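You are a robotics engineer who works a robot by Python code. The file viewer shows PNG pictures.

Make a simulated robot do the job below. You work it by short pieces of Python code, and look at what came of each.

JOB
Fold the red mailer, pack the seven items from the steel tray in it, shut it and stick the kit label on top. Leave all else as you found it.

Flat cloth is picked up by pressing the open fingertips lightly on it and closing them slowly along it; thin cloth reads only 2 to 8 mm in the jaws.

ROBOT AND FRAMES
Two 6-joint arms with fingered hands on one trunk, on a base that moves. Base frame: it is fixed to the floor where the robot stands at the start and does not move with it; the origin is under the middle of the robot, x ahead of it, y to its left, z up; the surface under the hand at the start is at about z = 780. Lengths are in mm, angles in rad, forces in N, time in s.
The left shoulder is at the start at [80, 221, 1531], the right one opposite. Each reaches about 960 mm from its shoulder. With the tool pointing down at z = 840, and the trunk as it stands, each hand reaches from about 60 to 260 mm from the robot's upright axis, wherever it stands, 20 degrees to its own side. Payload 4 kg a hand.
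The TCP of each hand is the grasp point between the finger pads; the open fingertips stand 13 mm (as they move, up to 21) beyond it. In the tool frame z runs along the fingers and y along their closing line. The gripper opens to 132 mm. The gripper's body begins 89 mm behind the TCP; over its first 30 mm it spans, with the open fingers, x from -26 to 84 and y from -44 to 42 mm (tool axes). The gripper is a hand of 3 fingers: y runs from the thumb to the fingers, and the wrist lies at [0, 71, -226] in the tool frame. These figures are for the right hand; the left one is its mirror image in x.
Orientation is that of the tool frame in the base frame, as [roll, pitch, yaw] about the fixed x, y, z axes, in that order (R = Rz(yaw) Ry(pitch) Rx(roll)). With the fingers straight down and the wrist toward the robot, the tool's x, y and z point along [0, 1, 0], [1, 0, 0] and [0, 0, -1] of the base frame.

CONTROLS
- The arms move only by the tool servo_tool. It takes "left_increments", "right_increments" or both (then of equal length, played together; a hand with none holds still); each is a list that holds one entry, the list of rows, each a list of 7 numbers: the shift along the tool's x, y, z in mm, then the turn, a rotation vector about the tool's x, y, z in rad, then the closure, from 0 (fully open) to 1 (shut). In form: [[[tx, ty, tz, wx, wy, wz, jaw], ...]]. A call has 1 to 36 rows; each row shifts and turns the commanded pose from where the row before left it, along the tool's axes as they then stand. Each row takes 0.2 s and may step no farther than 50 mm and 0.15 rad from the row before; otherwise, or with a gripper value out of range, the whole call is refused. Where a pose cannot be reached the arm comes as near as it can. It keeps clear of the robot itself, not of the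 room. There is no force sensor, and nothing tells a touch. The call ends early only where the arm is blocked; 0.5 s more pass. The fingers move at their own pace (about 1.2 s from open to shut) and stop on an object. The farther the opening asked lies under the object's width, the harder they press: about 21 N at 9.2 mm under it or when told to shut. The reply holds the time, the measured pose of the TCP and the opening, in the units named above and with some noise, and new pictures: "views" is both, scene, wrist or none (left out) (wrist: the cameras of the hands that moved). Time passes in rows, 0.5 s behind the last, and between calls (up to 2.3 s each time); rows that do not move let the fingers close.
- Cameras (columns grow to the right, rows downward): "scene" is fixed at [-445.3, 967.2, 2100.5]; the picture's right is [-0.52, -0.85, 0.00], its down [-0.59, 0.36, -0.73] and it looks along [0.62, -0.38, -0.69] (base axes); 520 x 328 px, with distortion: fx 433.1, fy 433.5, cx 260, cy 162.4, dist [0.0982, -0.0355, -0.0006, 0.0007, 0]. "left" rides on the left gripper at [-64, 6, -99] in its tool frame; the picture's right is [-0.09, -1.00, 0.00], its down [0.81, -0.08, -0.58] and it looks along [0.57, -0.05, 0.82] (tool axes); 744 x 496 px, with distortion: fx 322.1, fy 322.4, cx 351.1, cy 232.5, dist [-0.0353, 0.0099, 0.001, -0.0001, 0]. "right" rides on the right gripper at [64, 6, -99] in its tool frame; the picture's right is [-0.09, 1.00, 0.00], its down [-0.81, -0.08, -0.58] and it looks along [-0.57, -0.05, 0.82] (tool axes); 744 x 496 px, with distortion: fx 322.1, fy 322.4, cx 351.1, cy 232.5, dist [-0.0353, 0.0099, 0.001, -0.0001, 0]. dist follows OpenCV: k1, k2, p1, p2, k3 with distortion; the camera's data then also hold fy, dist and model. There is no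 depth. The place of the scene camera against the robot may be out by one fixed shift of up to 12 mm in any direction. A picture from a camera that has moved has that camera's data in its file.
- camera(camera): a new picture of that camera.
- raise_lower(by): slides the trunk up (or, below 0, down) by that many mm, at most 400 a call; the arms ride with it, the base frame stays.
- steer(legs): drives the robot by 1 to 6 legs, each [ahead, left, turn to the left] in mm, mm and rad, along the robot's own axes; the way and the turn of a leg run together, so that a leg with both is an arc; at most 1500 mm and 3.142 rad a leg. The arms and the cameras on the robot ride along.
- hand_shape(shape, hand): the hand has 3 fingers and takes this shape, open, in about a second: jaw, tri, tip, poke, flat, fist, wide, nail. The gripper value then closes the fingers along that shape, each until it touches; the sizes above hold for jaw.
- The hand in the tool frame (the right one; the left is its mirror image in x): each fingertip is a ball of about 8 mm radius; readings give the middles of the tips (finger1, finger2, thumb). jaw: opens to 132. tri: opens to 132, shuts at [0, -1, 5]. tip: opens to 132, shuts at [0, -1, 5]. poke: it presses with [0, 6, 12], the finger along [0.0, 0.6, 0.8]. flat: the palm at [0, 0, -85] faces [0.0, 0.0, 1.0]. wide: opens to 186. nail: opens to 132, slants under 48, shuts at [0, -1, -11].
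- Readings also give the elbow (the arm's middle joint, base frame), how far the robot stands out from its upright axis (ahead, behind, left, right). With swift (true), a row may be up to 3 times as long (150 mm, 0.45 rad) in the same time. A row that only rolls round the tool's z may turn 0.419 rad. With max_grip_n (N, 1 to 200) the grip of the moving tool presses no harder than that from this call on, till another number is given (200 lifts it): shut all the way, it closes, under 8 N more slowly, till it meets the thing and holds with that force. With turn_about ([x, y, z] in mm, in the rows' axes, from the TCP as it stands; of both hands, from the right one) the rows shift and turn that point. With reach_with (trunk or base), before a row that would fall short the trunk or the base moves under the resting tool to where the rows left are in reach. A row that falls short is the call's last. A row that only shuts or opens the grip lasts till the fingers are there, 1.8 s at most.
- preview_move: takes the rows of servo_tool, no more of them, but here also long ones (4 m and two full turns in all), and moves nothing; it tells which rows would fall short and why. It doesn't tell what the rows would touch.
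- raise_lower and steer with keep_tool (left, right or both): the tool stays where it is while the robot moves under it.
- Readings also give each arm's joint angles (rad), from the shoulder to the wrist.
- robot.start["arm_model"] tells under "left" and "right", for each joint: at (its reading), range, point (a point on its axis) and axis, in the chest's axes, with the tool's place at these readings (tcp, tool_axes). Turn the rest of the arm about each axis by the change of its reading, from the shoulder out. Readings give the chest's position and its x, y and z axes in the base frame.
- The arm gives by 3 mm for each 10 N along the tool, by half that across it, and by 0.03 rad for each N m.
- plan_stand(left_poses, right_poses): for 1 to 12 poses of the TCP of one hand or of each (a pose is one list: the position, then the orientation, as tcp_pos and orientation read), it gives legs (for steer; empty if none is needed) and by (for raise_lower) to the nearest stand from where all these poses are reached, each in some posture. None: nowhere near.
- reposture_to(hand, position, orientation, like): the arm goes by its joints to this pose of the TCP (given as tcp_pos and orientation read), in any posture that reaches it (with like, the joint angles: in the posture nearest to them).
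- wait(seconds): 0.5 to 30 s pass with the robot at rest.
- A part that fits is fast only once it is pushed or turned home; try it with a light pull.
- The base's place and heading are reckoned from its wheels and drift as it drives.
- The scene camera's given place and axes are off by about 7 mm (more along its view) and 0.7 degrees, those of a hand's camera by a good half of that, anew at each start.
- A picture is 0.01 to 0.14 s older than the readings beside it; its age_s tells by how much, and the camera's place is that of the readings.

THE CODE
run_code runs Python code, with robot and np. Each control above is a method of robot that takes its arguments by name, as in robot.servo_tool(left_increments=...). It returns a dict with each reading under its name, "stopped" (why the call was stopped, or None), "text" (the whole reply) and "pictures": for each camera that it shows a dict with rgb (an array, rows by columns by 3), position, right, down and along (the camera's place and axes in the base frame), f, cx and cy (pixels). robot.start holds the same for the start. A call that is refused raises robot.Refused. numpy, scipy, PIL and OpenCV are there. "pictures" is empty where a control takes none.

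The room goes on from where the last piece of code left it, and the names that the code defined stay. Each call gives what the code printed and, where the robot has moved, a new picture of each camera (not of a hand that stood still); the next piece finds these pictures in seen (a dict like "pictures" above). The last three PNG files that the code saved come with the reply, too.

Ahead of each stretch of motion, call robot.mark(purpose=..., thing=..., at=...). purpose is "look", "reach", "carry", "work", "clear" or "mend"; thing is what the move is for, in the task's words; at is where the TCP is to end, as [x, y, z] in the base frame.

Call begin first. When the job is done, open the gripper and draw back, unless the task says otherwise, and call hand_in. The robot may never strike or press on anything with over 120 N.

Request:
begin()

```text
The code runs in /workdir/runs/start0.
time_s: 0.0
left_tcp_pos: [728.0, 221.4, 999.5]
left_orientation: [2.642, 0.0, 1.569]
left_finger_gap: 132.1
left_shape: jaw
left_fingertips: [[-12.0, 74.1, 5.0], [11.9, 73.7, 4.4], [-0.6, -74.7, 4.1]]
left_joint angles: [0.0, 0.639, 0.0, 0.99, 0.0, -1.826, -0.002]
left_elbow: [331.5, 221.7, 1252.5]
right_tcp_pos: [631.5, -256.1, 951.3]
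right_orientation: [-3.14, 0.0, 1.572]
right_finger_gap: 131.7
right_shape: jaw
right_fingertips: [[12.5, 74.4, 4.9], [-12.2, 74.4, 5.0], [-0.3, -75.1, 4.2]]
right_joint angles: [0.056, 0.803, 0.0, 0.529, -0.04, -2.025, -0.061]
right_elbow: [375.6, -236.3, 1297.0]
trunk travel left (down, up): [-783.0, 57.0]
robot x, y, heading: [-2.6, 0.5, 0.002]
stands out: [807.0, 290.0, 292.0, 297.0]
chest position: [5.9, -0.5, 1531.0]
chest axes: [[1.0, 0.0, -0.0038], [0.0, 1.0, 0.0001], [0.0038, -0.0001, 1.0]]
at 0 s; pictures: scene, right, left
```

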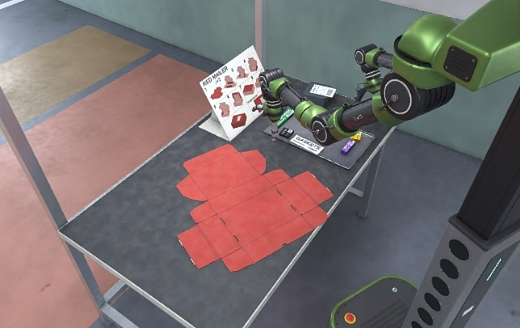

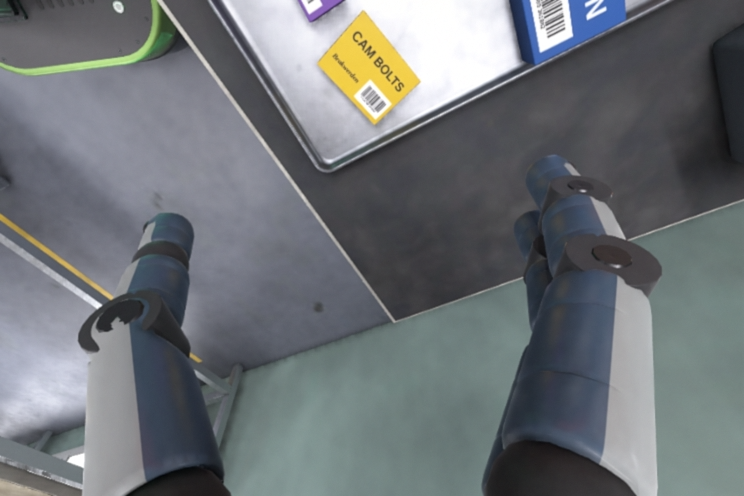

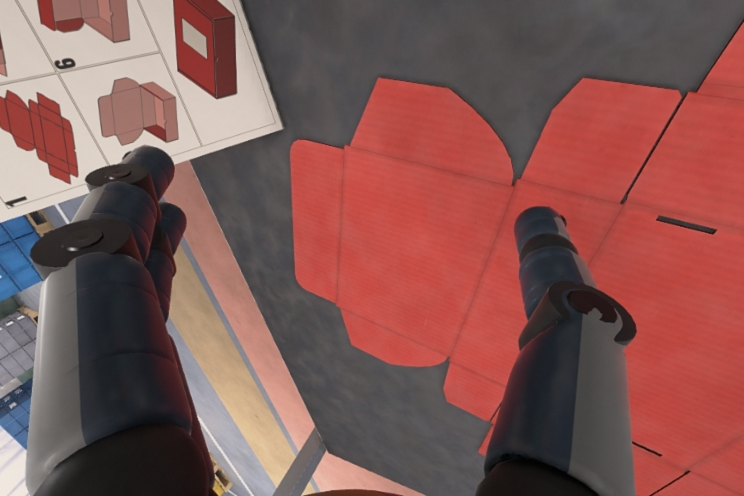

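```python
import numpy as np, cv2, json
from PIL import Image
s=robot.start
print(s.keys())
for k,v in s.items():
    if k not in('pictures','text'): print(k,v)
for k,p in s['pictures'].items():
    print(k,{a:(b if a!='rgb' else b.shape) for a,b in p.items()})
import os; print(os.listdir('.'))
im=s['pictures']['scene']['rgb']
Image.fromarray(im).resize((1560,984),Image.LANCZOS).save('scene3.png')
print([m for m in dir(robot) if not m.startswith('_')])
```

```text
dict_keys(['stopped', 'text', 'time_s', 'left_tcp_pos', 'left_orientation', 'left_finger_gap', 'left_shape', 'left_fingertips', 'left_joint angles', 'left_elbow', 'right_tcp_pos', 'right_orientation', 'right_finger_gap', 'right_shape', 'right_fingertips', 'right_joint angles', 'right_elbow', 'trunk travel left (down, up)', 'robot x, y, heading', 'stands out', 'chest position', 'chest axes', 'pictures', 'arm_model'])
stopped None
time_s 0.0
left_tcp_pos [728.0, 221.4, 999.5]
left_orientation [2.642, 0.0, 1.569]
left_finger_gap 132.1
left_shape jaw
left_fingertips [[-12.0, 74.1, 5.0], [11.9, 73.7, 4.4], [-0.6, -74.7, 4.1]]
left_joint angles [0.0, 0.639, 0.0, 0.99, 0.0, -1.826, -0.002]
left_elbow [331.5, 221.7, 1252.5]
right_tcp_pos [631.5, -256.1, 951.3]
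right_orientation [-3.14, 0.0, 1.572]
right_finger_gap 131.7
right_shape jaw
right_fingertips [[12.5, 74.4, 4.9], [-12.2, 74.4, 5.0], [-0.3, -75.1, 4.2]]
right_joint angles [0.056, 0.803, 0.0, 0.529, -0.04, -2.025, -0.061]
right_elbow [375.6, -236.3, 1297.0]
trunk travel left (down, up) [-783.0, 57.0]
robot x, y, heading [-2.6, 0.5, 0.002]
stands out [807.0, 290.0, 292.0, 297.0]
chest position [5.9, -0.5, 1531.0]
chest axes [[1.0, 0.0, -0.0038], [0.0, 1.0, 0.0001], [0.0038, -0.0001, 1.0]]
arm_model {'left': {'at': [-0.00017, 0.63931, 0.0, 0.99013, -0.00035, -1.82492, -0.00122], 'range': [[-1.8675, 1.8675], [-1.15192, 2.16421], [0.0, 0.0], [0.03491, 2.56563], [-2.86234, 2.86234], [-2.00713, 2.00713], [-3.00197, 3.00197]], 'point': [[73.9, 221.0, 104.0], [74.3, 221.0, 0.4], [141.7, 220.9, -89.6], [329.5, 220.9, -276.9], [441.1, 220.9, -308.0], [673.2, 220.8, -293.5], [659.9, 220.9, -362.2]], 'axis': [[-0.0038, 0.0001, 1.0], [-0.0001, -1.0, 0.0001], [0.0, 0.0, 0.0], [-0.0001, -1.0, 0.0001], [-0.9981, 0.0001, -0.0624], [-0.0001, -1.0, -0.0003], [0.1906, -0.0004, 0.9817]], 'slides': [False, False, False, False, False, False, False], 'tcp': [720.8, 220.8, -525.1], 'tool_axes': [[0.0013, 1.0, 0.0001], [0.8745, -0.0012, 0.485], [0.485, -0.0006, -0.8745]]}, 'right': {'at': [0.05603, 0.8025, 0.0, 0.52831, -0.03997, -2.02545, -0.06056], 'range': [[-1.8675, 1.8675], [-1.15192, 2.16421], [0.0, 0.0], [0.03491, 2.56563], [-2.86234, 2.86234], [-2.00713, 2.00713], [-3.00197, 3.00197]], 'point': [[73.9, -220.7, 104.1], [74.3, -220.7, 0.4], [155.3, -225.2, -77.4], [370.7, -237.3, -231.8], [468.0, -242.8, -294.3], [693.8, -255.4, -348.7], [649.1, -255.4, -402.6]], 'axis': [[0.0038, -0.0001, -1.0], [-0.056, -0.9984, -0.0001], [0.0, 0.0, 0.0], [-0.056, -0.9984, -0.0001], [0.9707, -0.0545, -0.2341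], [-0.0467, -0.9982, 0.0387], [-0.6381, 0.0, -0.77]], 'slides': [False, False, False, False, False, False, False], 'tcp': [624.5, -255.4, -574.8], 'tool_axes': [[0.0001, 1.0, -0.0001], [1.0, -0.0001, 0.0061], [0.0061, -0.0001, -1.0]]}}
scene {'position': array([-445.3,  967.2, 2100.5]), 'right': array([-0.5238, -0.8519,  0.    ]), 'down': array([-0.5852,  0.3598, -0.7267]), 'along': array([ 0.6191, -0.3806, -0.6869]), 'f': 433.1, 'cx': 260.0, 'cy': 162.4, 'fy': 433.5, 'dist': array([ 0.0982, -0.0355, -0.0006,  0.0007,  0.    ]), 'model': 'radial', 'age_s': 0.05, 'rgb': (328, 520, 3)}
right {'position': array([ 639.7, -192.1, 1049. ]), 'right': array([ 0.9957, -0.0923, -0.0015]), 'down': array([-0.0746, -0.8144,  0.5756]), 'along': array([-0.0544, -0.573 , -0.8177]), 'f': 322.1, 'cx': 351.1, 'cy': 232.5, 'fy': 322.4, 'dist': array([-0.0353,  0.0099,  0.001 , -0.0001,  0.    ]), 'model': 'radial', 'age_s': 0.032, 'rgb': (496, 744, 3)}
left {'position': array([ 685.1,  155.9, 1089.9]), 'right': array([-0.8744, -0.0933, -0.4762]), 'down': array([-0.342 ,  0.8147,  0.4684]), 'along': array([ 0.3442,  0.5724, -0.7442]), 'f': 322.1, 'cx': 351.1, 'cy': 232.5, 'fy': 322.4, 'dist': array([-0.0353,  0.0099,  0.001 , -0.0001,  0.    ]), 'model': 'radial', 'age_s': 0.044, 'rgb': (496, 744, 3)}
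['now.json', '.link', '.new', '.mark', '.shown', 'printed.txt', 'pics']
['Refused', 'start']
at 0 s; pictures: scene3.png
```

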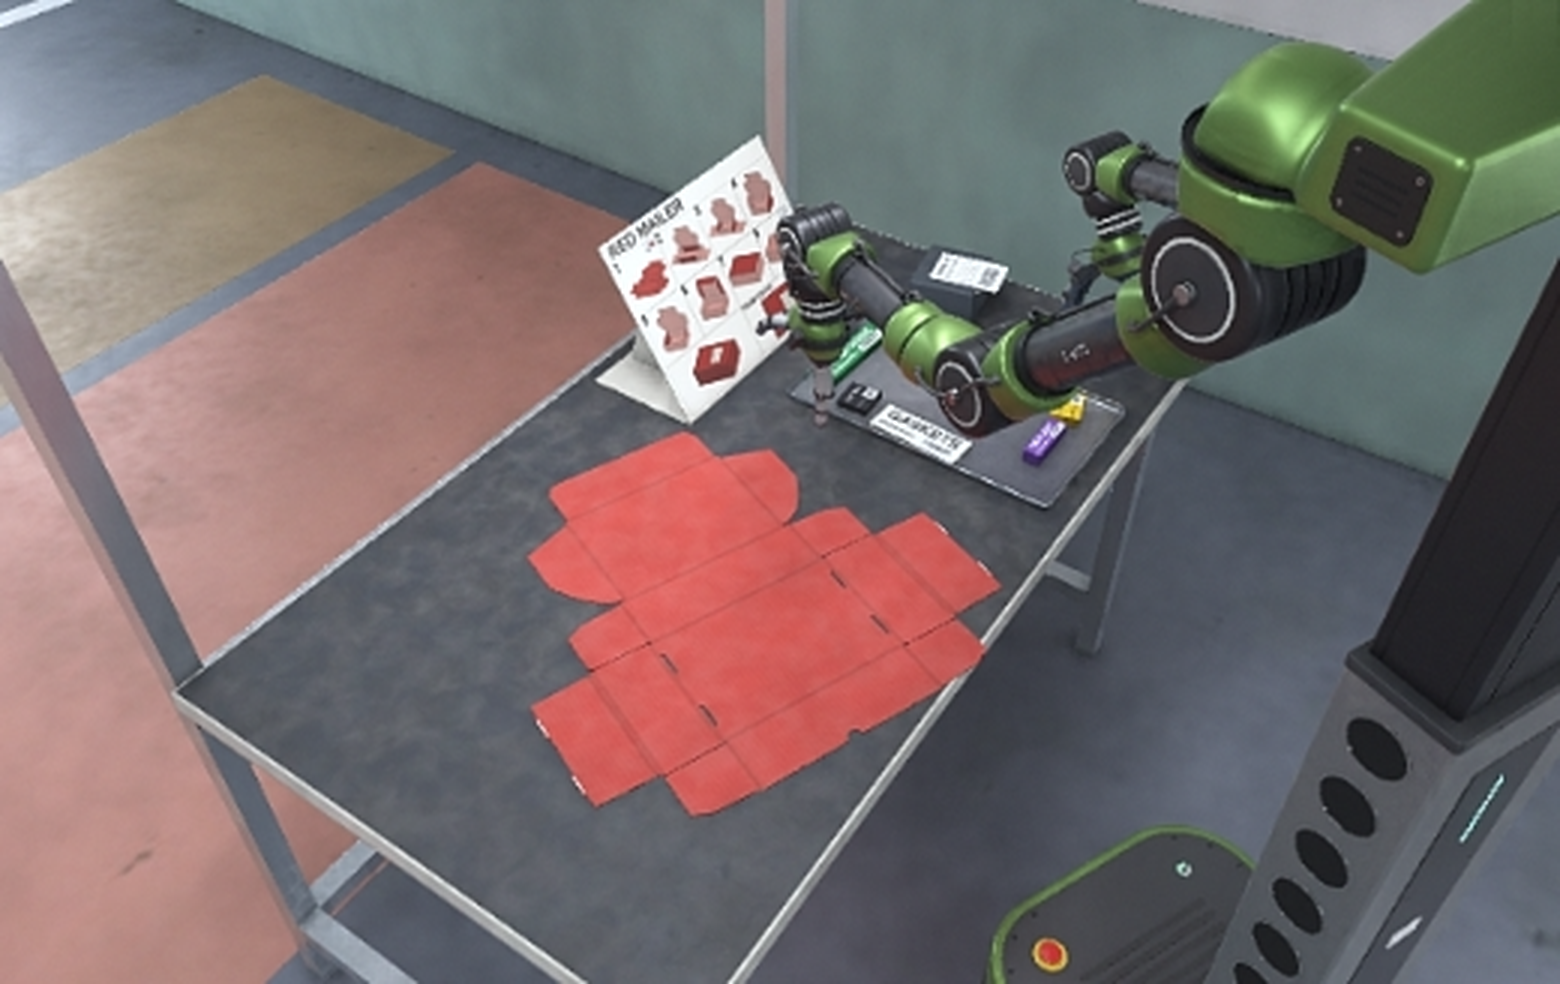

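```python
from scipy.spatial.transform import Rotation as Rot
np.set_printoptions(precision=3,suppress=True,linewidth=160)
def camK(p): return np.array([[p['f'],0,p['cx']],[0,p.get('fy',p['f']),p['cy']],[0,0,1.]])
def camR(p): return np.array([p['right'],p['down'],p['along']],float)
def proj(p,P):
    P=np.asarray(P,float).reshape(-1,3)
    c=(P-np.array(p['position']))@camR(p).T
    z=np.where(c[:,2]>1e-3,c[:,2],np.nan)
    x=c[:,0]/z;y=c[:,1]/z
    k1,k2,p1,p2,k3=p['dist'];r2=x*x+y*y
    f=1+k1*r2+k2*r2**2+k3*r2**3
    xd=x*f+2*p1*x*y+p2*(r2+2*x*x); yd=y*f+p1*(r2+2*y*y)+2*p2*x*y
    o=np.stack([p['f']*xd+p['cx'],p['fy']*yd+p['cy']],1)
    o[~(r2<(3.5 if p['f']<400 else 0.9))]=-1e4
    return o
def ray(p,uv):
    uv=np.asarray(uv,float).reshape(-1,1,2)
    n=cv2.undistortPointsIter(uv,camK(p),np.array(p['dist'],float),None,None,(3,50,1e-9)).reshape(-1,2)
    d=np.c_[n,np.ones(len(n))]@camR(p)
    return d/np.linalg.norm(d,axis=1,keepdims=True)
def onz(p,uv,z=780):
    d=ray(p,uv);o=np.array(p['position'])
    return o+d*((z-o[2])/d[:,2])[:,None]
def ortho(p,x0,x1,y0,y1,z=780,s=1.0,grid=50,rgb=None):
    # picture: up=+x, left=+y
    xs=np.arange(x1,x0,-1/s); ys=np.arange(y1,y0,-1/s)
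    Y,X=np.meshgrid(ys,xs)
    uv=proj(p,np.stack([X.ravel(),Y.ravel(),np.full(X.size,z)],1)).astype(np.float32)
    im=cv2.remap(p['rgb'] if rgb is None else rgb,uv[:,0].reshape(X.shape),uv[:,1].reshape(X.shape),cv2.INTER_CUBIC)
    im=np.ascontiguousarray(im)
    if grid:
        ov=im.copy()
        for x in range(int(np.ceil(x0/grid))*grid,int(x1),grid):
            r=int(round((x1-x)*s)); cv2.line(ov,(0,r),(im.shape[1],r),(0,255,255),1); cv2.putText(im,str(x),(2,r-2),0,0.4,(255,255,0),1)
        for y in range(int(np.ceil(y0/grid))*grid,int(y1),grid):
            c=int(round((y1-y)*s)); cv2.line(ov,(c,0),(c,im.shape[0]),(0,255,255),1); cv2.putText(im,str(y),(c+2,12),0,0.4,(255,255,0),1)
        im=cv2.addWeighted(ov,0.2,im,0.8,0)
    return im
def save(im,n): Image.fromarray(np.ascontiguousarray(im)).save(n)
P0=s['pictures']
# average several scene pictures
acc=[robot.camera(camera='scene')['pictures']['scene'] for i in range(8)]
sc=dict(acc[0]); sc['rgb']=np.mean([a['rgb'] for a in acc],0).astype(np.uint8)
save(ortho(sc,300,1250,-450,900,s=1.1),'o_scene.png')
save(ortho(P0['left'],500,1150,-50,700,s=1.6),'o_left.png')
save(cv2.resize(sc['rgb'][35:150,190:280],None,fx=9,fy=9,interpolation=cv2.INTER_CUBIC),'card.png')
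```

```text
at 0 s; pictures: o_scene.png, o_left.png, card.png
```

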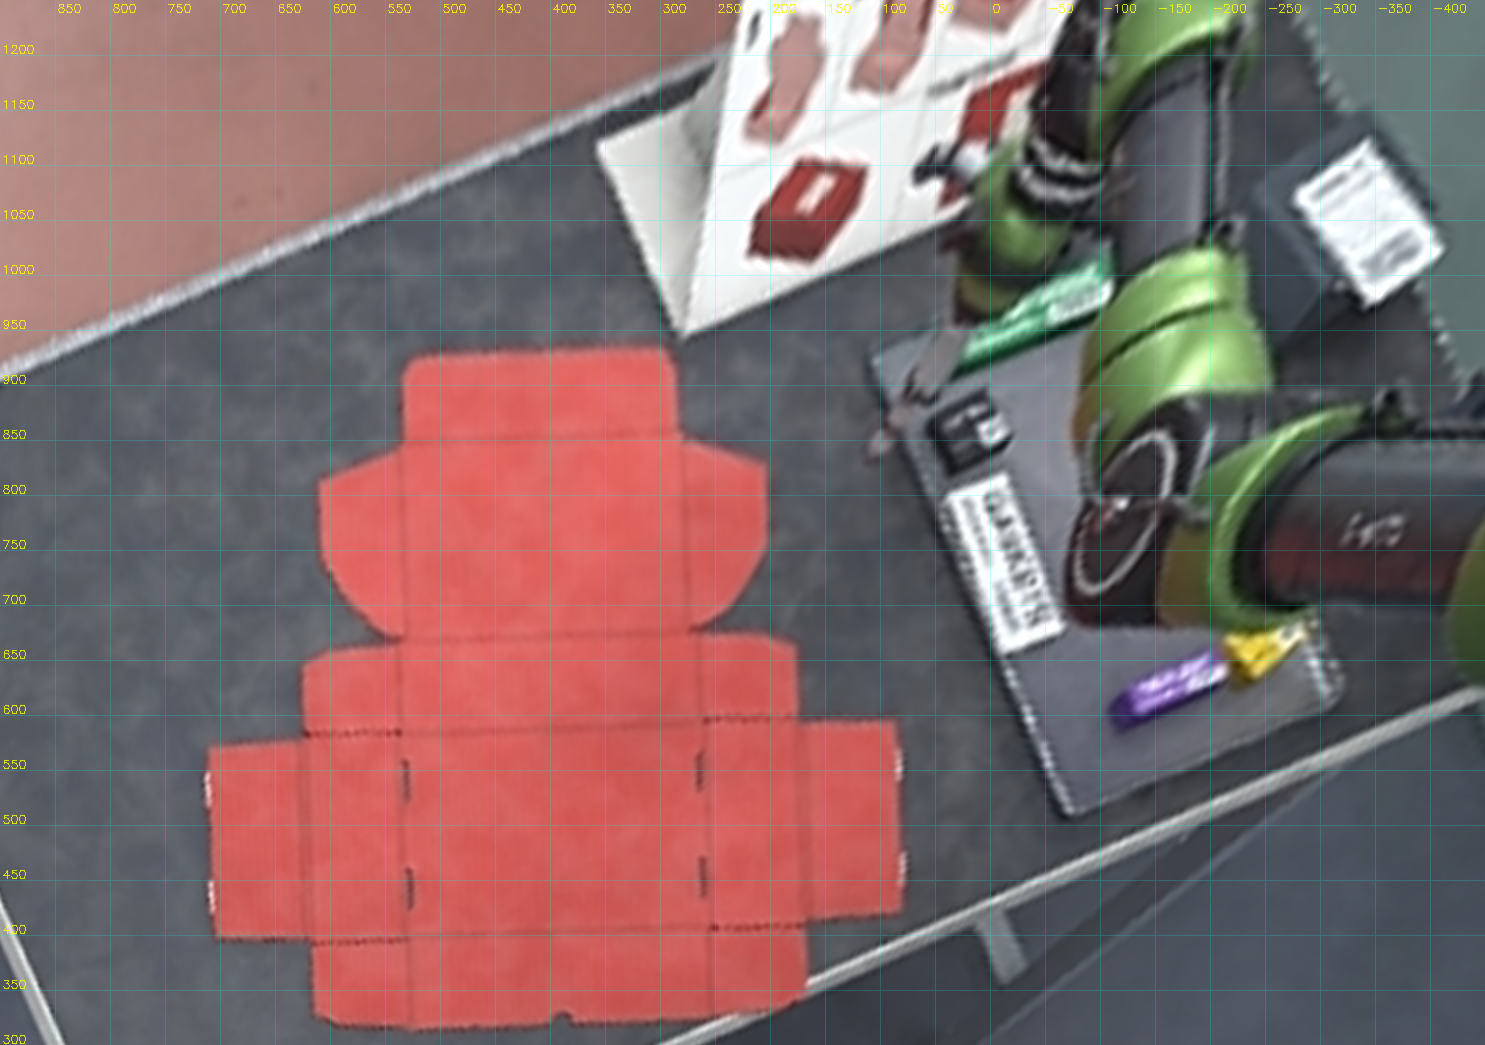

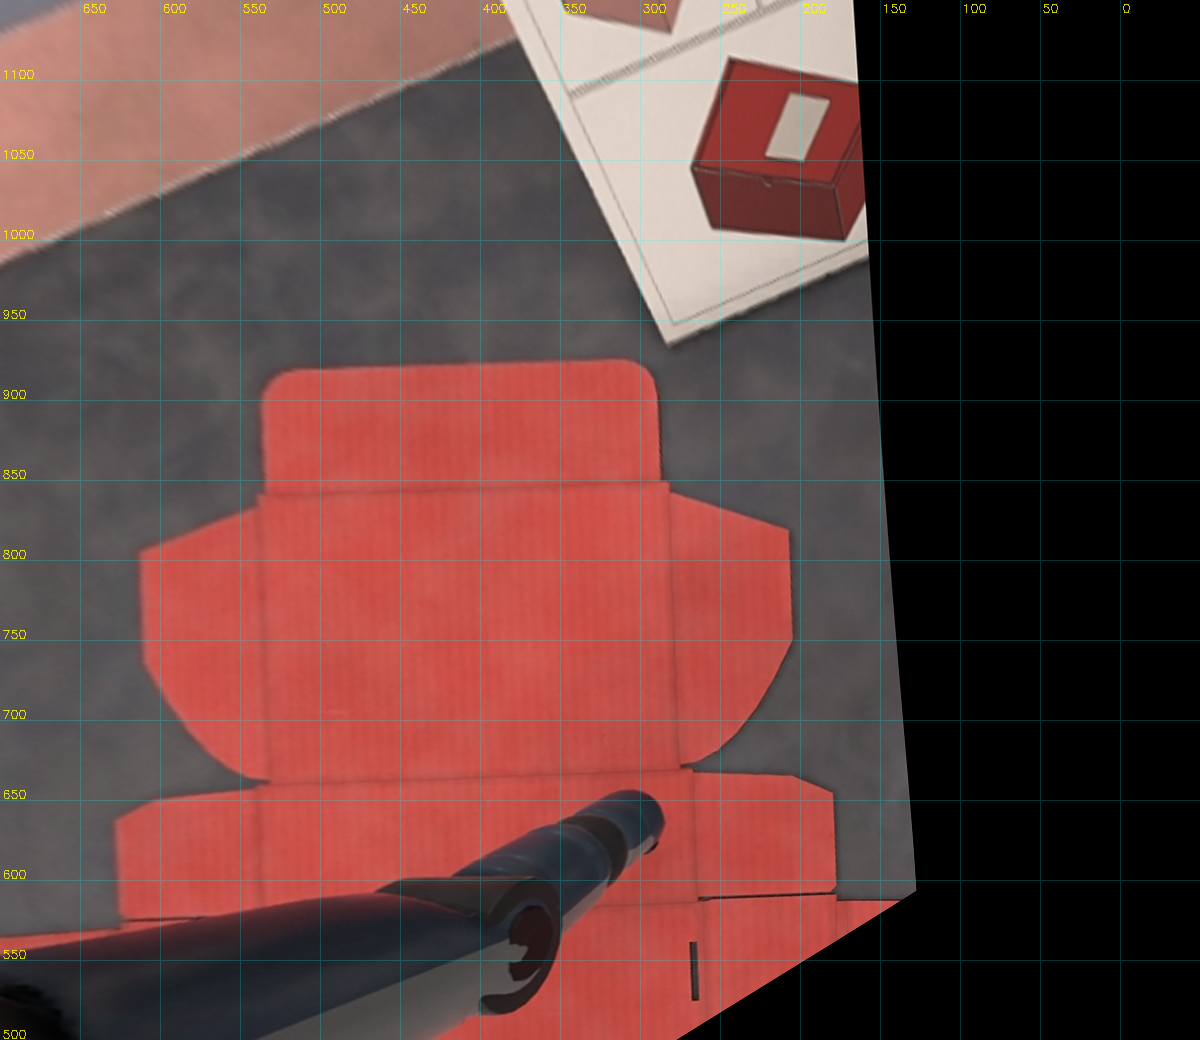

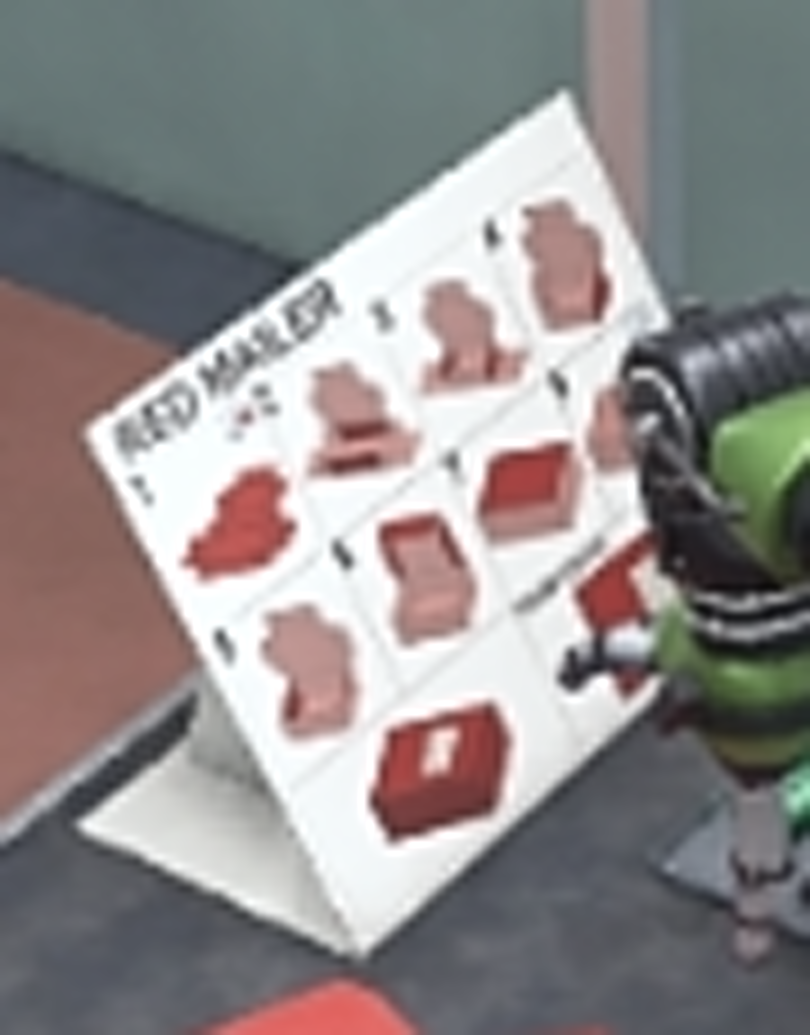

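```python
def avgpic(c,n=4):
    a=[robot.camera(camera=c)['pictures'][c] for i in range(n)]
    p=dict(a[-1]); p['rgb']=np.mean([q['rgb'] for q in a],0).astype(np.uint8); return p
L0=avgpic('left');R0=avgpic('right')
im=L0['rgb'][0:230,0:300]
save(cv2.resize(np.rot90(im,-1).copy(),None,fx=4,fy=4,interpolation=cv2.INTER_CUBIC),'a.png')
save(cv2.resize(sc['rgb'][70:175,255:395],None,fx=10,fy=10,interpolation=cv2.INTER_CUBIC),'b.png')
save(ortho(R0,450,1000,-550,-100,s=2),'c.png')
```

```text
at 0 s; pictures: a.png, b.png, c.png
```

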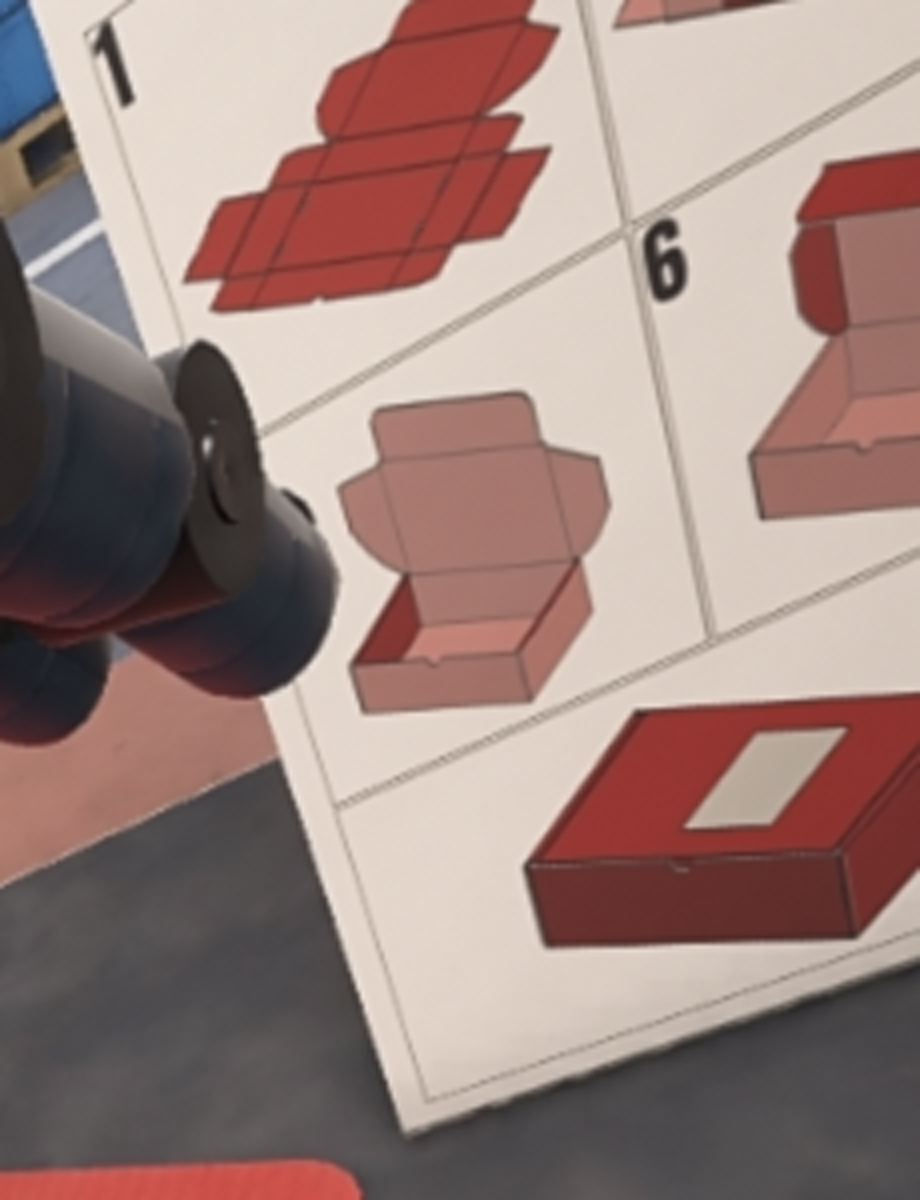

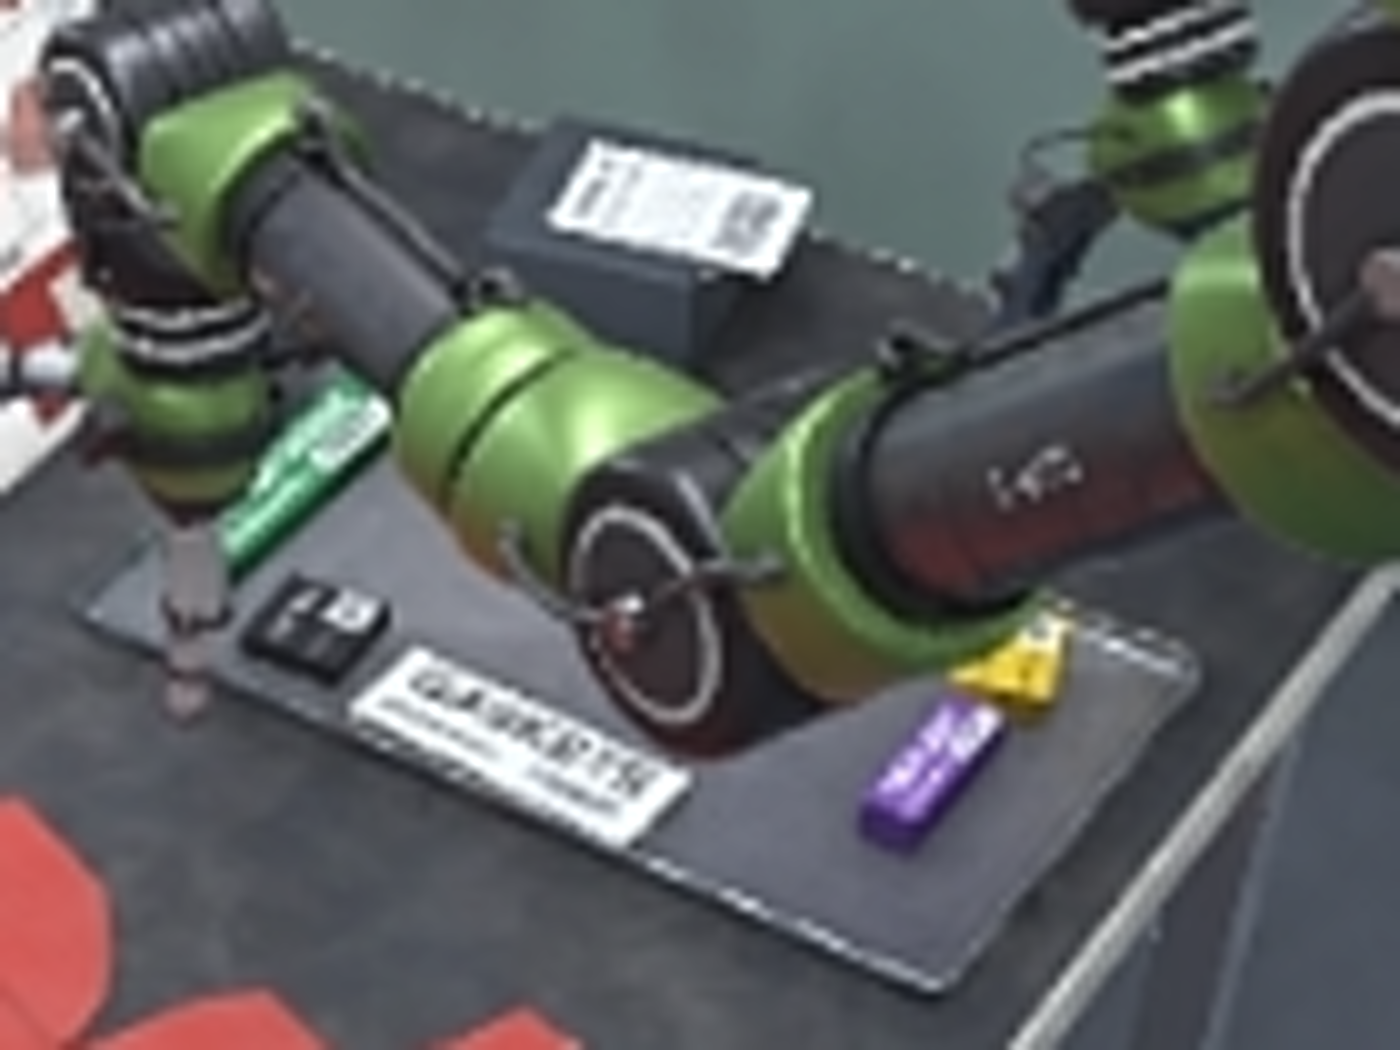

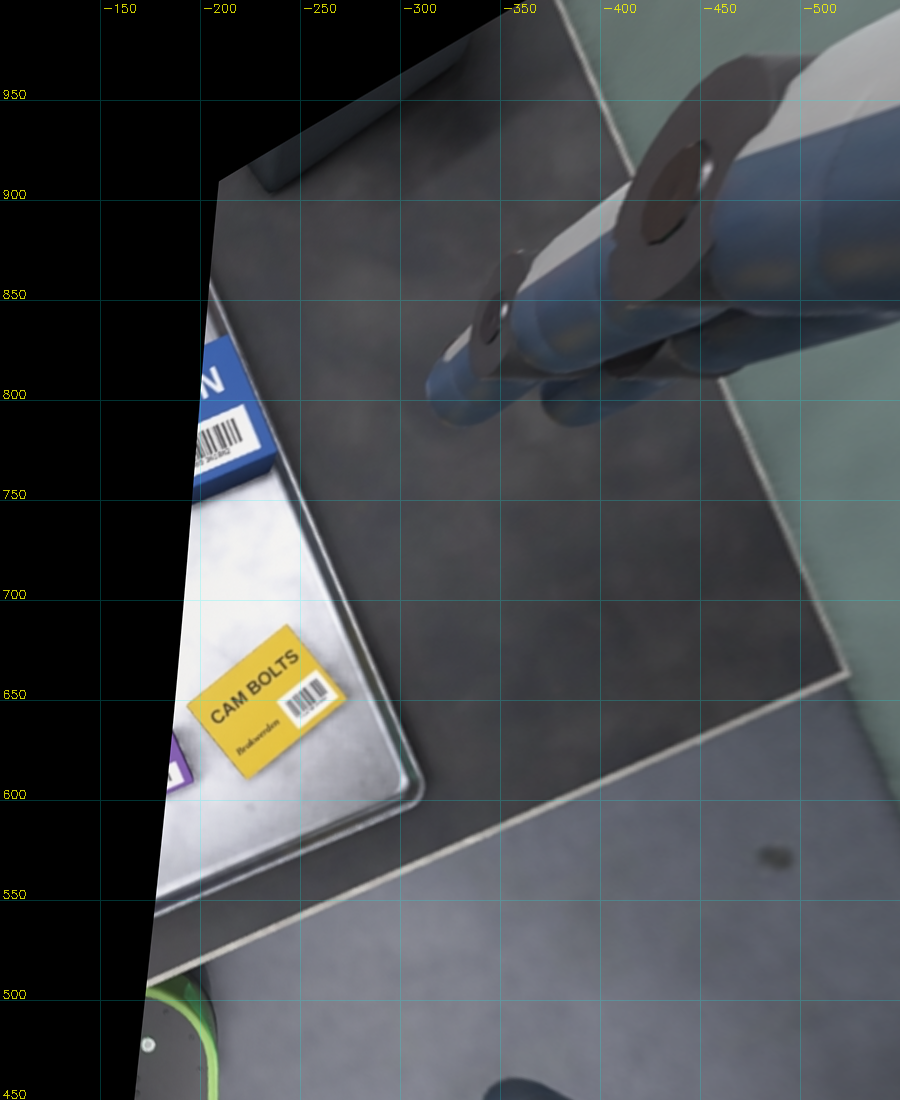

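```python
AM=s['arm_model']
JI=[0,1,3,4,5,6]
def rodr(a,t):
    a=np.asarray(a,float);K=np.array([[0,-a[2],a[1]],[a[2],0,-a[0]],[-a[1],a[0],0]])
    return np.eye(3)+np.sin(t)*K+(1-np.cos(t))*K@K
def fk(h,q,full=False):
    m=AM[h];R=np.eye(3);t=np.zeros(3);pts=[];axs=[]
    for i in JI:
        a=np.array(m['axis'][i]);a=a/np.linalg.norm(a);p=np.array(m['point'][i])
        pts.append(R@p+t);axs.append(R@a)
        Ri=rodr(a,q[i]-m['at'][i]);t=t+R@(p-Ri@p);R=R@Ri
    P=R@np.array(m['tcp'])+t;Rt=R@np.array(m['tool_axes']).T
    return (P,Rt,np.array(pts),np.array(axs)) if full else (P,Rt)
def ik(h,P,Rt,q0,it=40):
    q=np.array(q0,float);rg=np.array(AM[h]['range'])
    for k in range(it):
        p,R,pts,ax=fk(h,q,True)
        e=np.r_[(P-p)/300,Rot.from_matrix(Rt@R.T).as_rotvec()]
        if np.linalg.norm(e)<1e-3:break
        J=np.r_[np.cross(ax,p-pts).T/300,ax.T]
        d=np.linalg.solve(J.T@J+1e-3*np.eye(6),J.T@e);d*=min(1,0.5/np.abs(d).max())
        q[JI]+=d;q=np.clip(q,rg[:,0],rg[:,1])
    return q,np.linalg.norm(e)
def margin(h,q):
    rg=np.array(AM[h]['range']);return np.minimum(q-rg[:,0],rg[:,1]-q)[JI]
def RPY(o): return Rot.from_euler('xyz',o).as_matrix()
for h in('left','right'):
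    P,R=fk(h,s[h+'_joint angles']);C=np.array(s['chest axes']).T
    print(C@P+s['chest position'],s[h+'_tcp_pos'])
# enlarged ortho views of the blank
save(ortho(sc,290,690,50,740,s=2.2),'a.png')
save(cv2.resize(L0['rgb'][30:290,484:744],None,fx=4,fy=4,interpolation=cv2.INTER_CUBIC),'b.png')
save(cv2.resize(L0['rgb'][50:390,270:540],None,fx=3.5,fy=3.5,interpolation=cv2.INTER_CUBIC),'c.png')
```

```text
[ 724.258  220.309 1002.882] [728.0, 221.4, 999.5]
[ 628.843 -255.829  954.22 ] [631.5, -256.1, 951.3]
at 0 s; pictures: a.png, b.png, c.png
```

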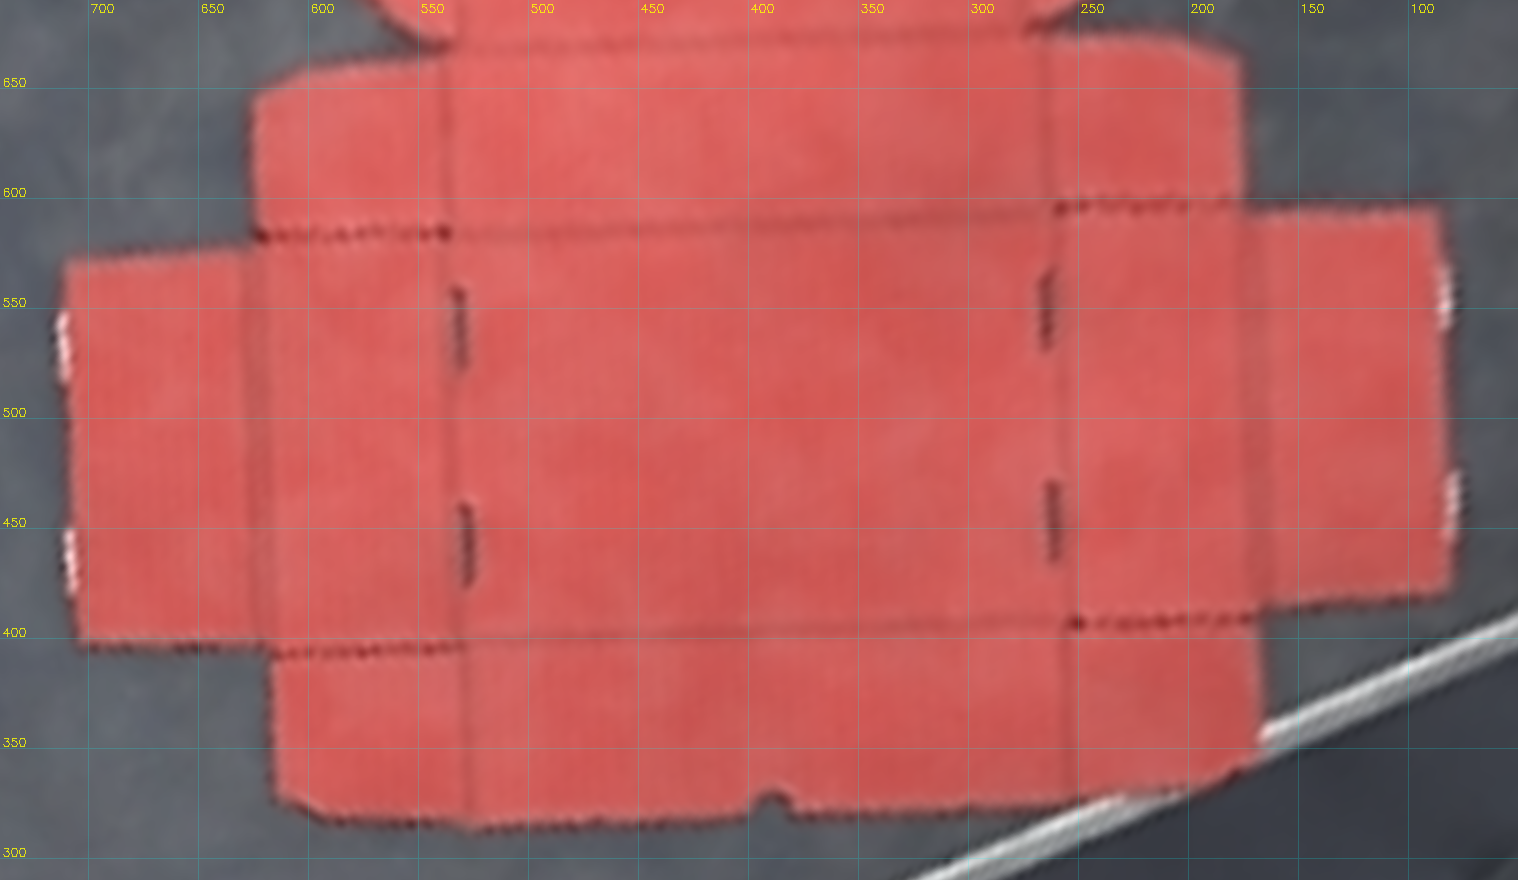

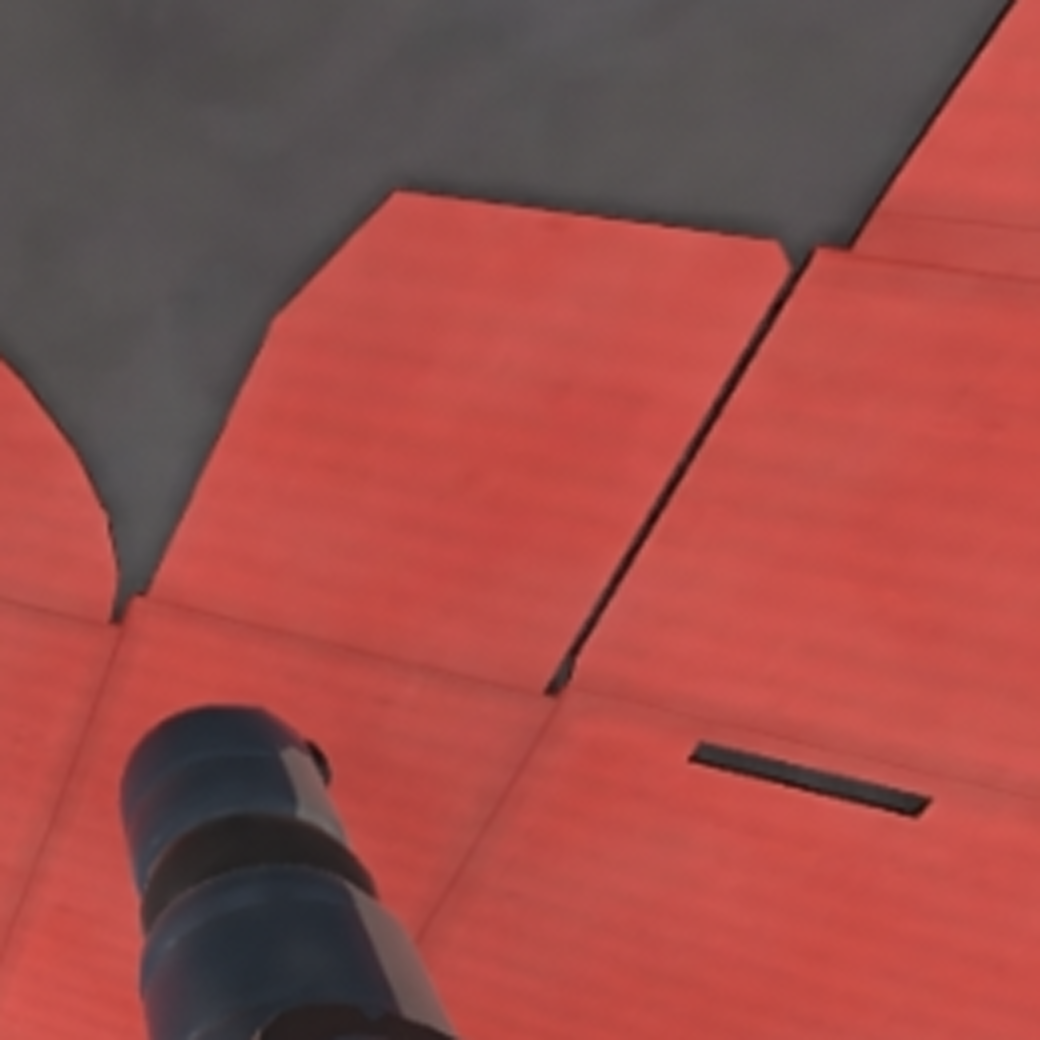

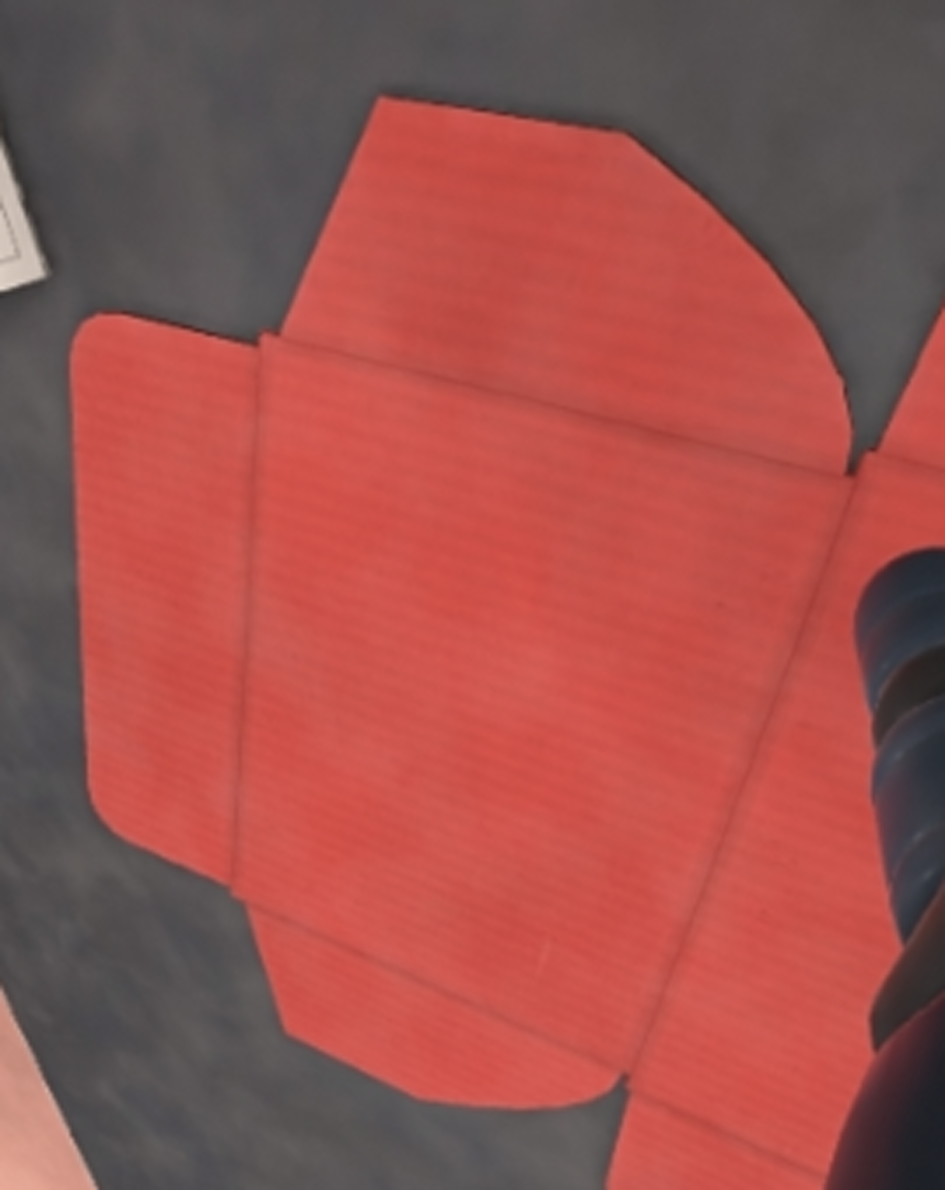

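```python
def Rz(a): return rodr([0,0,1],a)
def tool(yaw,lean=(0,0)):
    # tool y heading = yaw (deg, in box frame); lean = horizontal direction (du,dv in deg) in which the fingers point
    a=np.radians(yaw);y=np.array([np.cos(a),np.sin(a),0]);z=np.array([0,0,-1.]);R=np.c_[np.cross(y,z),y,z]
    l=np.radians(np.array([lean[0],lean[1],0.]))
    return Rot.from_rotvec(np.cross(z,l)).as_matrix()@R
BO=np.array([490,397,780.]);BA=0.03
def W(p): return BO+Rz(BA)@np.array(p,float)
def WR(R): return Rz(BA)@R
def solve(h,P,R,base,zc,seeds=None):
    Rb=Rz(base[2]);Pc=Rb.T@(P-np.array([base[0],base[1],zc]))-[8,0,0];Rc=Rb.T@R
    best=None
    for q0 in seeds or [[0,0.5,0,1.2,0,-1.2,j] for j in(0,1.6,-1.6)]:
        q,e=ik(h,Pc,Rc,q0)
        m=margin(h,q).min() if e<2e-3 else -e
        if best is None or m>best[0]:best=(m,q)
    return best
tests={'right':[((-160,-40,5),tool(0,(10,0))),((30,-40,70),tool(0,(10,0))),((0,-300,5),tool(-90,(0,10))),((0,-100,170),tool(-90,(0,10))),((0,-130,30),tool(-90)),((135,-210,5),tool(-90,(0,10))),((270,-190,5),tool(-90,(0,10))),((0,50,10),tool(-90,(0,15))),((60,-100,280),tool(-90,(20,20)))]}
tests['left']=[((p[0],-p[1],p[2]),np.diag([1,-1,1.])@R@np.diag([-1,1,1.])) for p,R in tests['right']]
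for base in [(0,0,0),(0,200,0.3),(-50,250,0.2),(-50,380,0.03),(-120,380,0.03),(0,380,0.03)]:
  for zc in(1450,1350,1250):
    print(base,zc,[[round(float(solve(h,W(p),WR(R),base,zc)[0]),2) for p,R in tests[h]] for h in('right','left')])
```

```text
(0, 0, 0) 1450 [[-0.16, -0.34, 0.9, 0.81, 0.33, -0.24, -0.5, -0.49, 0.91], [0.06, -0.08, -0.38, -0.3, 0.19, -0.49, -0.73, 0.16, -0.25]]
(0, 0, 0) 1350 [[0.33, -0.24, 0.69, 0.64, 0.78, -0.01, -0.42, -0.22, 0.76], [-0.28, -0.48, -0.21, -0.52, -0.13, -0.33, -0.58, -0.05, -0.33]]
(0, 0, 0) 1250 [[0.09, -0.14, 0.49, 0.5, 0.63, 0.74, -0.25, -0.02, 0.6], [-0.74, -0.92, -0.09, -0.65, -0.42, -0.16, -0.45, -0.25, -0.35]]
(0, 200, 0.3) 1450 [[0.21, 0.05, 0.44, 0.52, 0.73, 0.68, -0.2, 1.05, 0.48], [-0.05, -0.09, -0.12, 0.03, 0.33, -0.28, -0.62, 0.53, 0.12]]
(0, 200, 0.3) 1350 [[-0.07, -0.3, 0.25, 0.31, 0.49, 0.47, -0.01, 0.9, 0.34], [-0.48, -0.53, 0.06, -0.15, 0.09, -0.11, -0.47, 0.35, 0.03]]
(0, 200, 0.3) 1250 [[-0.41, -0.65, 0.07, 0.11, 0.26, 0.29, 0.48, 0.7, 0.2], [-1.19, -1.09, -0.22, -0.3, -0.13, 0.19, -0.35, 0.19, -0.03]]
(-50, 250, 0.2) 1450 [[0.14, 0.08, 0.41, 0.44, 0.67, -0.0, -0.38, 0.87, 0.54], [-0.04, -0.01, -0.1, 0.12, 0.41, -0.3, -0.62, 0.64, 0.21]]
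(-50, 250, 0.2) 1350 [[-0.17, -0.28, 0.21, 0.26, 0.44, 0.48, -0.21, 0.84, 0.37], [-0.46, -0.44, 0.1, -0.04, 0.17, -0.13, -0.5, 0.44, 0.11]]
(-50, 250, 0.2) 1250 [[-0.54, -0.65, 0.04, 0.08, 0.22, 0.29, -0.07, 0.65, 0.22], [-1.09, -0.93, -0.14, -0.19, -0.03, 0.3, -0.38, 0.28, 0.04]]
(-50, 380, 0.03) 1450 [[0.03, -0.02, 0.31, 0.26, 0.51, -0.11, -0.47, 0.82, 0.36], [0.03, -0.02, 0.31, 0.26, 0.51, -0.11, -0.48, 0.82, 0.36]]
(-50, 380, 0.03) 1350 [[-0.34, -0.43, 0.09, 0.1, 0.28, 0.42, -0.31, 0.64, 0.23], [-0.34, -0.43, 0.09, 0.09, 0.28, 0.41, -0.31, 0.63, 0.23]]
(-50, 380, 0.03) 1250 [[-0.82, -0.86, -0.11, -0.06, 0.08, 0.2, -0.18, 0.46, 0.13], [-0.83, -0.87, -0.11, -0.06, 0.08, 0.2, -0.18, 0.46, 0.13]]
(-120, 380, 0.03) 1450 [[0.05, 0.23, -0.0, 0.31, 0.59, -0.29, -0.64, 0.44, 0.41], [0.05, 0.24, -0.0, 0.32, 0.59, -0.29, -0.64, 0.43, 0.41]]
(-120, 380, 0.03) 1350 [[-0.33, -0.21, 0.2, 0.15, 0.34, -0.13, -0.52, 0.66, 0.29], [-0.33, -0.21, 0.2, 0.15, 0.35, -0.13, -0.52, 0.67, 0.29]]
(-120, 380, 0.03) 1250 [[-0.8, -0.62, 0.01, 0.01, 0.14, 0.38, -0.4, 0.49, 0.19], [-0.79, -0.61, 0.01, 0.02, 0.14, 0.39, -0.4, 0.5, 0.19]]
(0, 380, 0.03) 1450 [[0.05, -0.11, 0.24, 0.24, 0.49, 0.43, -0.33, 0.82, 0.34], [0.05, -0.12, 0.23, 0.24, 0.48, 0.42, -0.34, 0.81, 0.33]]
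(0, 380, 0.03) 1350 [[-0.31, -0.53, 0.03, 0.07, 0.26, 0.31, -0.16, 0.64, 0.2], [-0.31, -0.53, 0.02, 0.06, 0.26, 0.31, -0.17, 0.63, 0.2]]
(0, 380, 0.03) 1250 [[-0.79, -0.99, -0.19, -0.1, 0.05, 0.13, -0.03, 0.46, 0.09], [-0.81, -1.01, -0.19, -0.11, 0.04, 0.12, -0.03, 0.46, 0.09]]
at 0 s; pictures: none, as the robot has not moved
```

```python
HS=('left','right')
CMD={};JAW={'left':0.,'right':0.};LAST={'r':s}
def sync(r,hands=HS):
    LAST['r']=r
    for h in hands: CMD[h]=(np.array(r[h+'_tcp_pos'],float),RPY(r[h+'_orientation']))
def B(P): return Rz(-BA)@(np.array(P,float)-BO)
def show(r,hands=HS):
    LAST['r']=r
    print('t',r['time_s'],'stopped',r['stopped'],'chest',r['chest position'],'base',r['robot x, y, heading'])
    for h in hands:
        P=np.array(r[h+'_tcp_pos']);R=RPY(r[h+'_orientation'])
        e=P-CMD[h][0] if h in CMD else 0*P
        er=Rot.from_matrix(R@CMD[h][1].T).as_rotvec() if h in CMD else 0*P
        print(h,'box',B(P).round(1),'err',(Rz(-BA)@e).round(1),'rerr',er.round(3),'gap',r[h+'_finger_gap'],'marg',margin(h,np.array(r[h+'_joint angles'])).round(2))
        print('   tips tool',r[h+'_fingertips'],'box',[B(P+R@np.array(t)).round(1).tolist() for t in r[h+'_fingertips']])
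robot.mark(purpose='reach',thing='red mailer',at=[680,140,950])
r=robot.steer(legs=[[20,200,0.3]])
sync(r);show(r);print(r['text'][:400])
```

```text
t 2.5 stopped None chest [-3.9, 198.4, 1530.8] base [-11.1, 193.5, 0.304]
left box [136.  224.3 219.8] err [0. 0. 0.] rerr [0. 0. 0.] gap 132.1 marg [1.87 1.52 0.95 2.86 0.18 3.  ]
   tips tool [[-12.0, 74.1, 5.0], [11.9, 73.7, 4.4], [-0.6, -74.7, 4.1]] box [[204.3, 230.9, 250.6], [197.3, 253.7, 251.0], [74.7, 206.6, 180.7]]
right box [ 171.4 -261.   171. ] err [0. 0. 0.] rerr [0. 0. 0.] gap 131.7 marg [ 1.81  1.36  0.49  2.82 -0.02  2.94]
   tips tool [[12.5, 74.4, 4.9], [-12.2, 74.4, 5.0], [-0.3, -75.1, 4.2]] box [[239.7, -228.8, 165.9], [246.4, -252.6, 165.8], [99.2, -281.6, 167.0]]
time_s: 2.5
left_tcp_pos: [619.2, 625.3, 999.8]
left_orientation: [2.646, -0.001, 1.873]
left_finger_gap: 132.1
left_shape: jaw
left_fingertips: [[-12.0, 74.1, 5.0], [11.9, 73.7, 4.4], [-0.6, -74.7, 4.1]]
left_joint angles: [0.0, 0.641, 0.0, 0.988, 0.0, -1.826, -0.002]
left_elbow: [244.2, 505.9, 1250.9]
right_tcp_pos: [669.2, 141.3, 951.0]
right_orientation: [-3.139, 0.0, 1.875]
right_finger_gap:
at 2 s; pictures: scene, right, left
```

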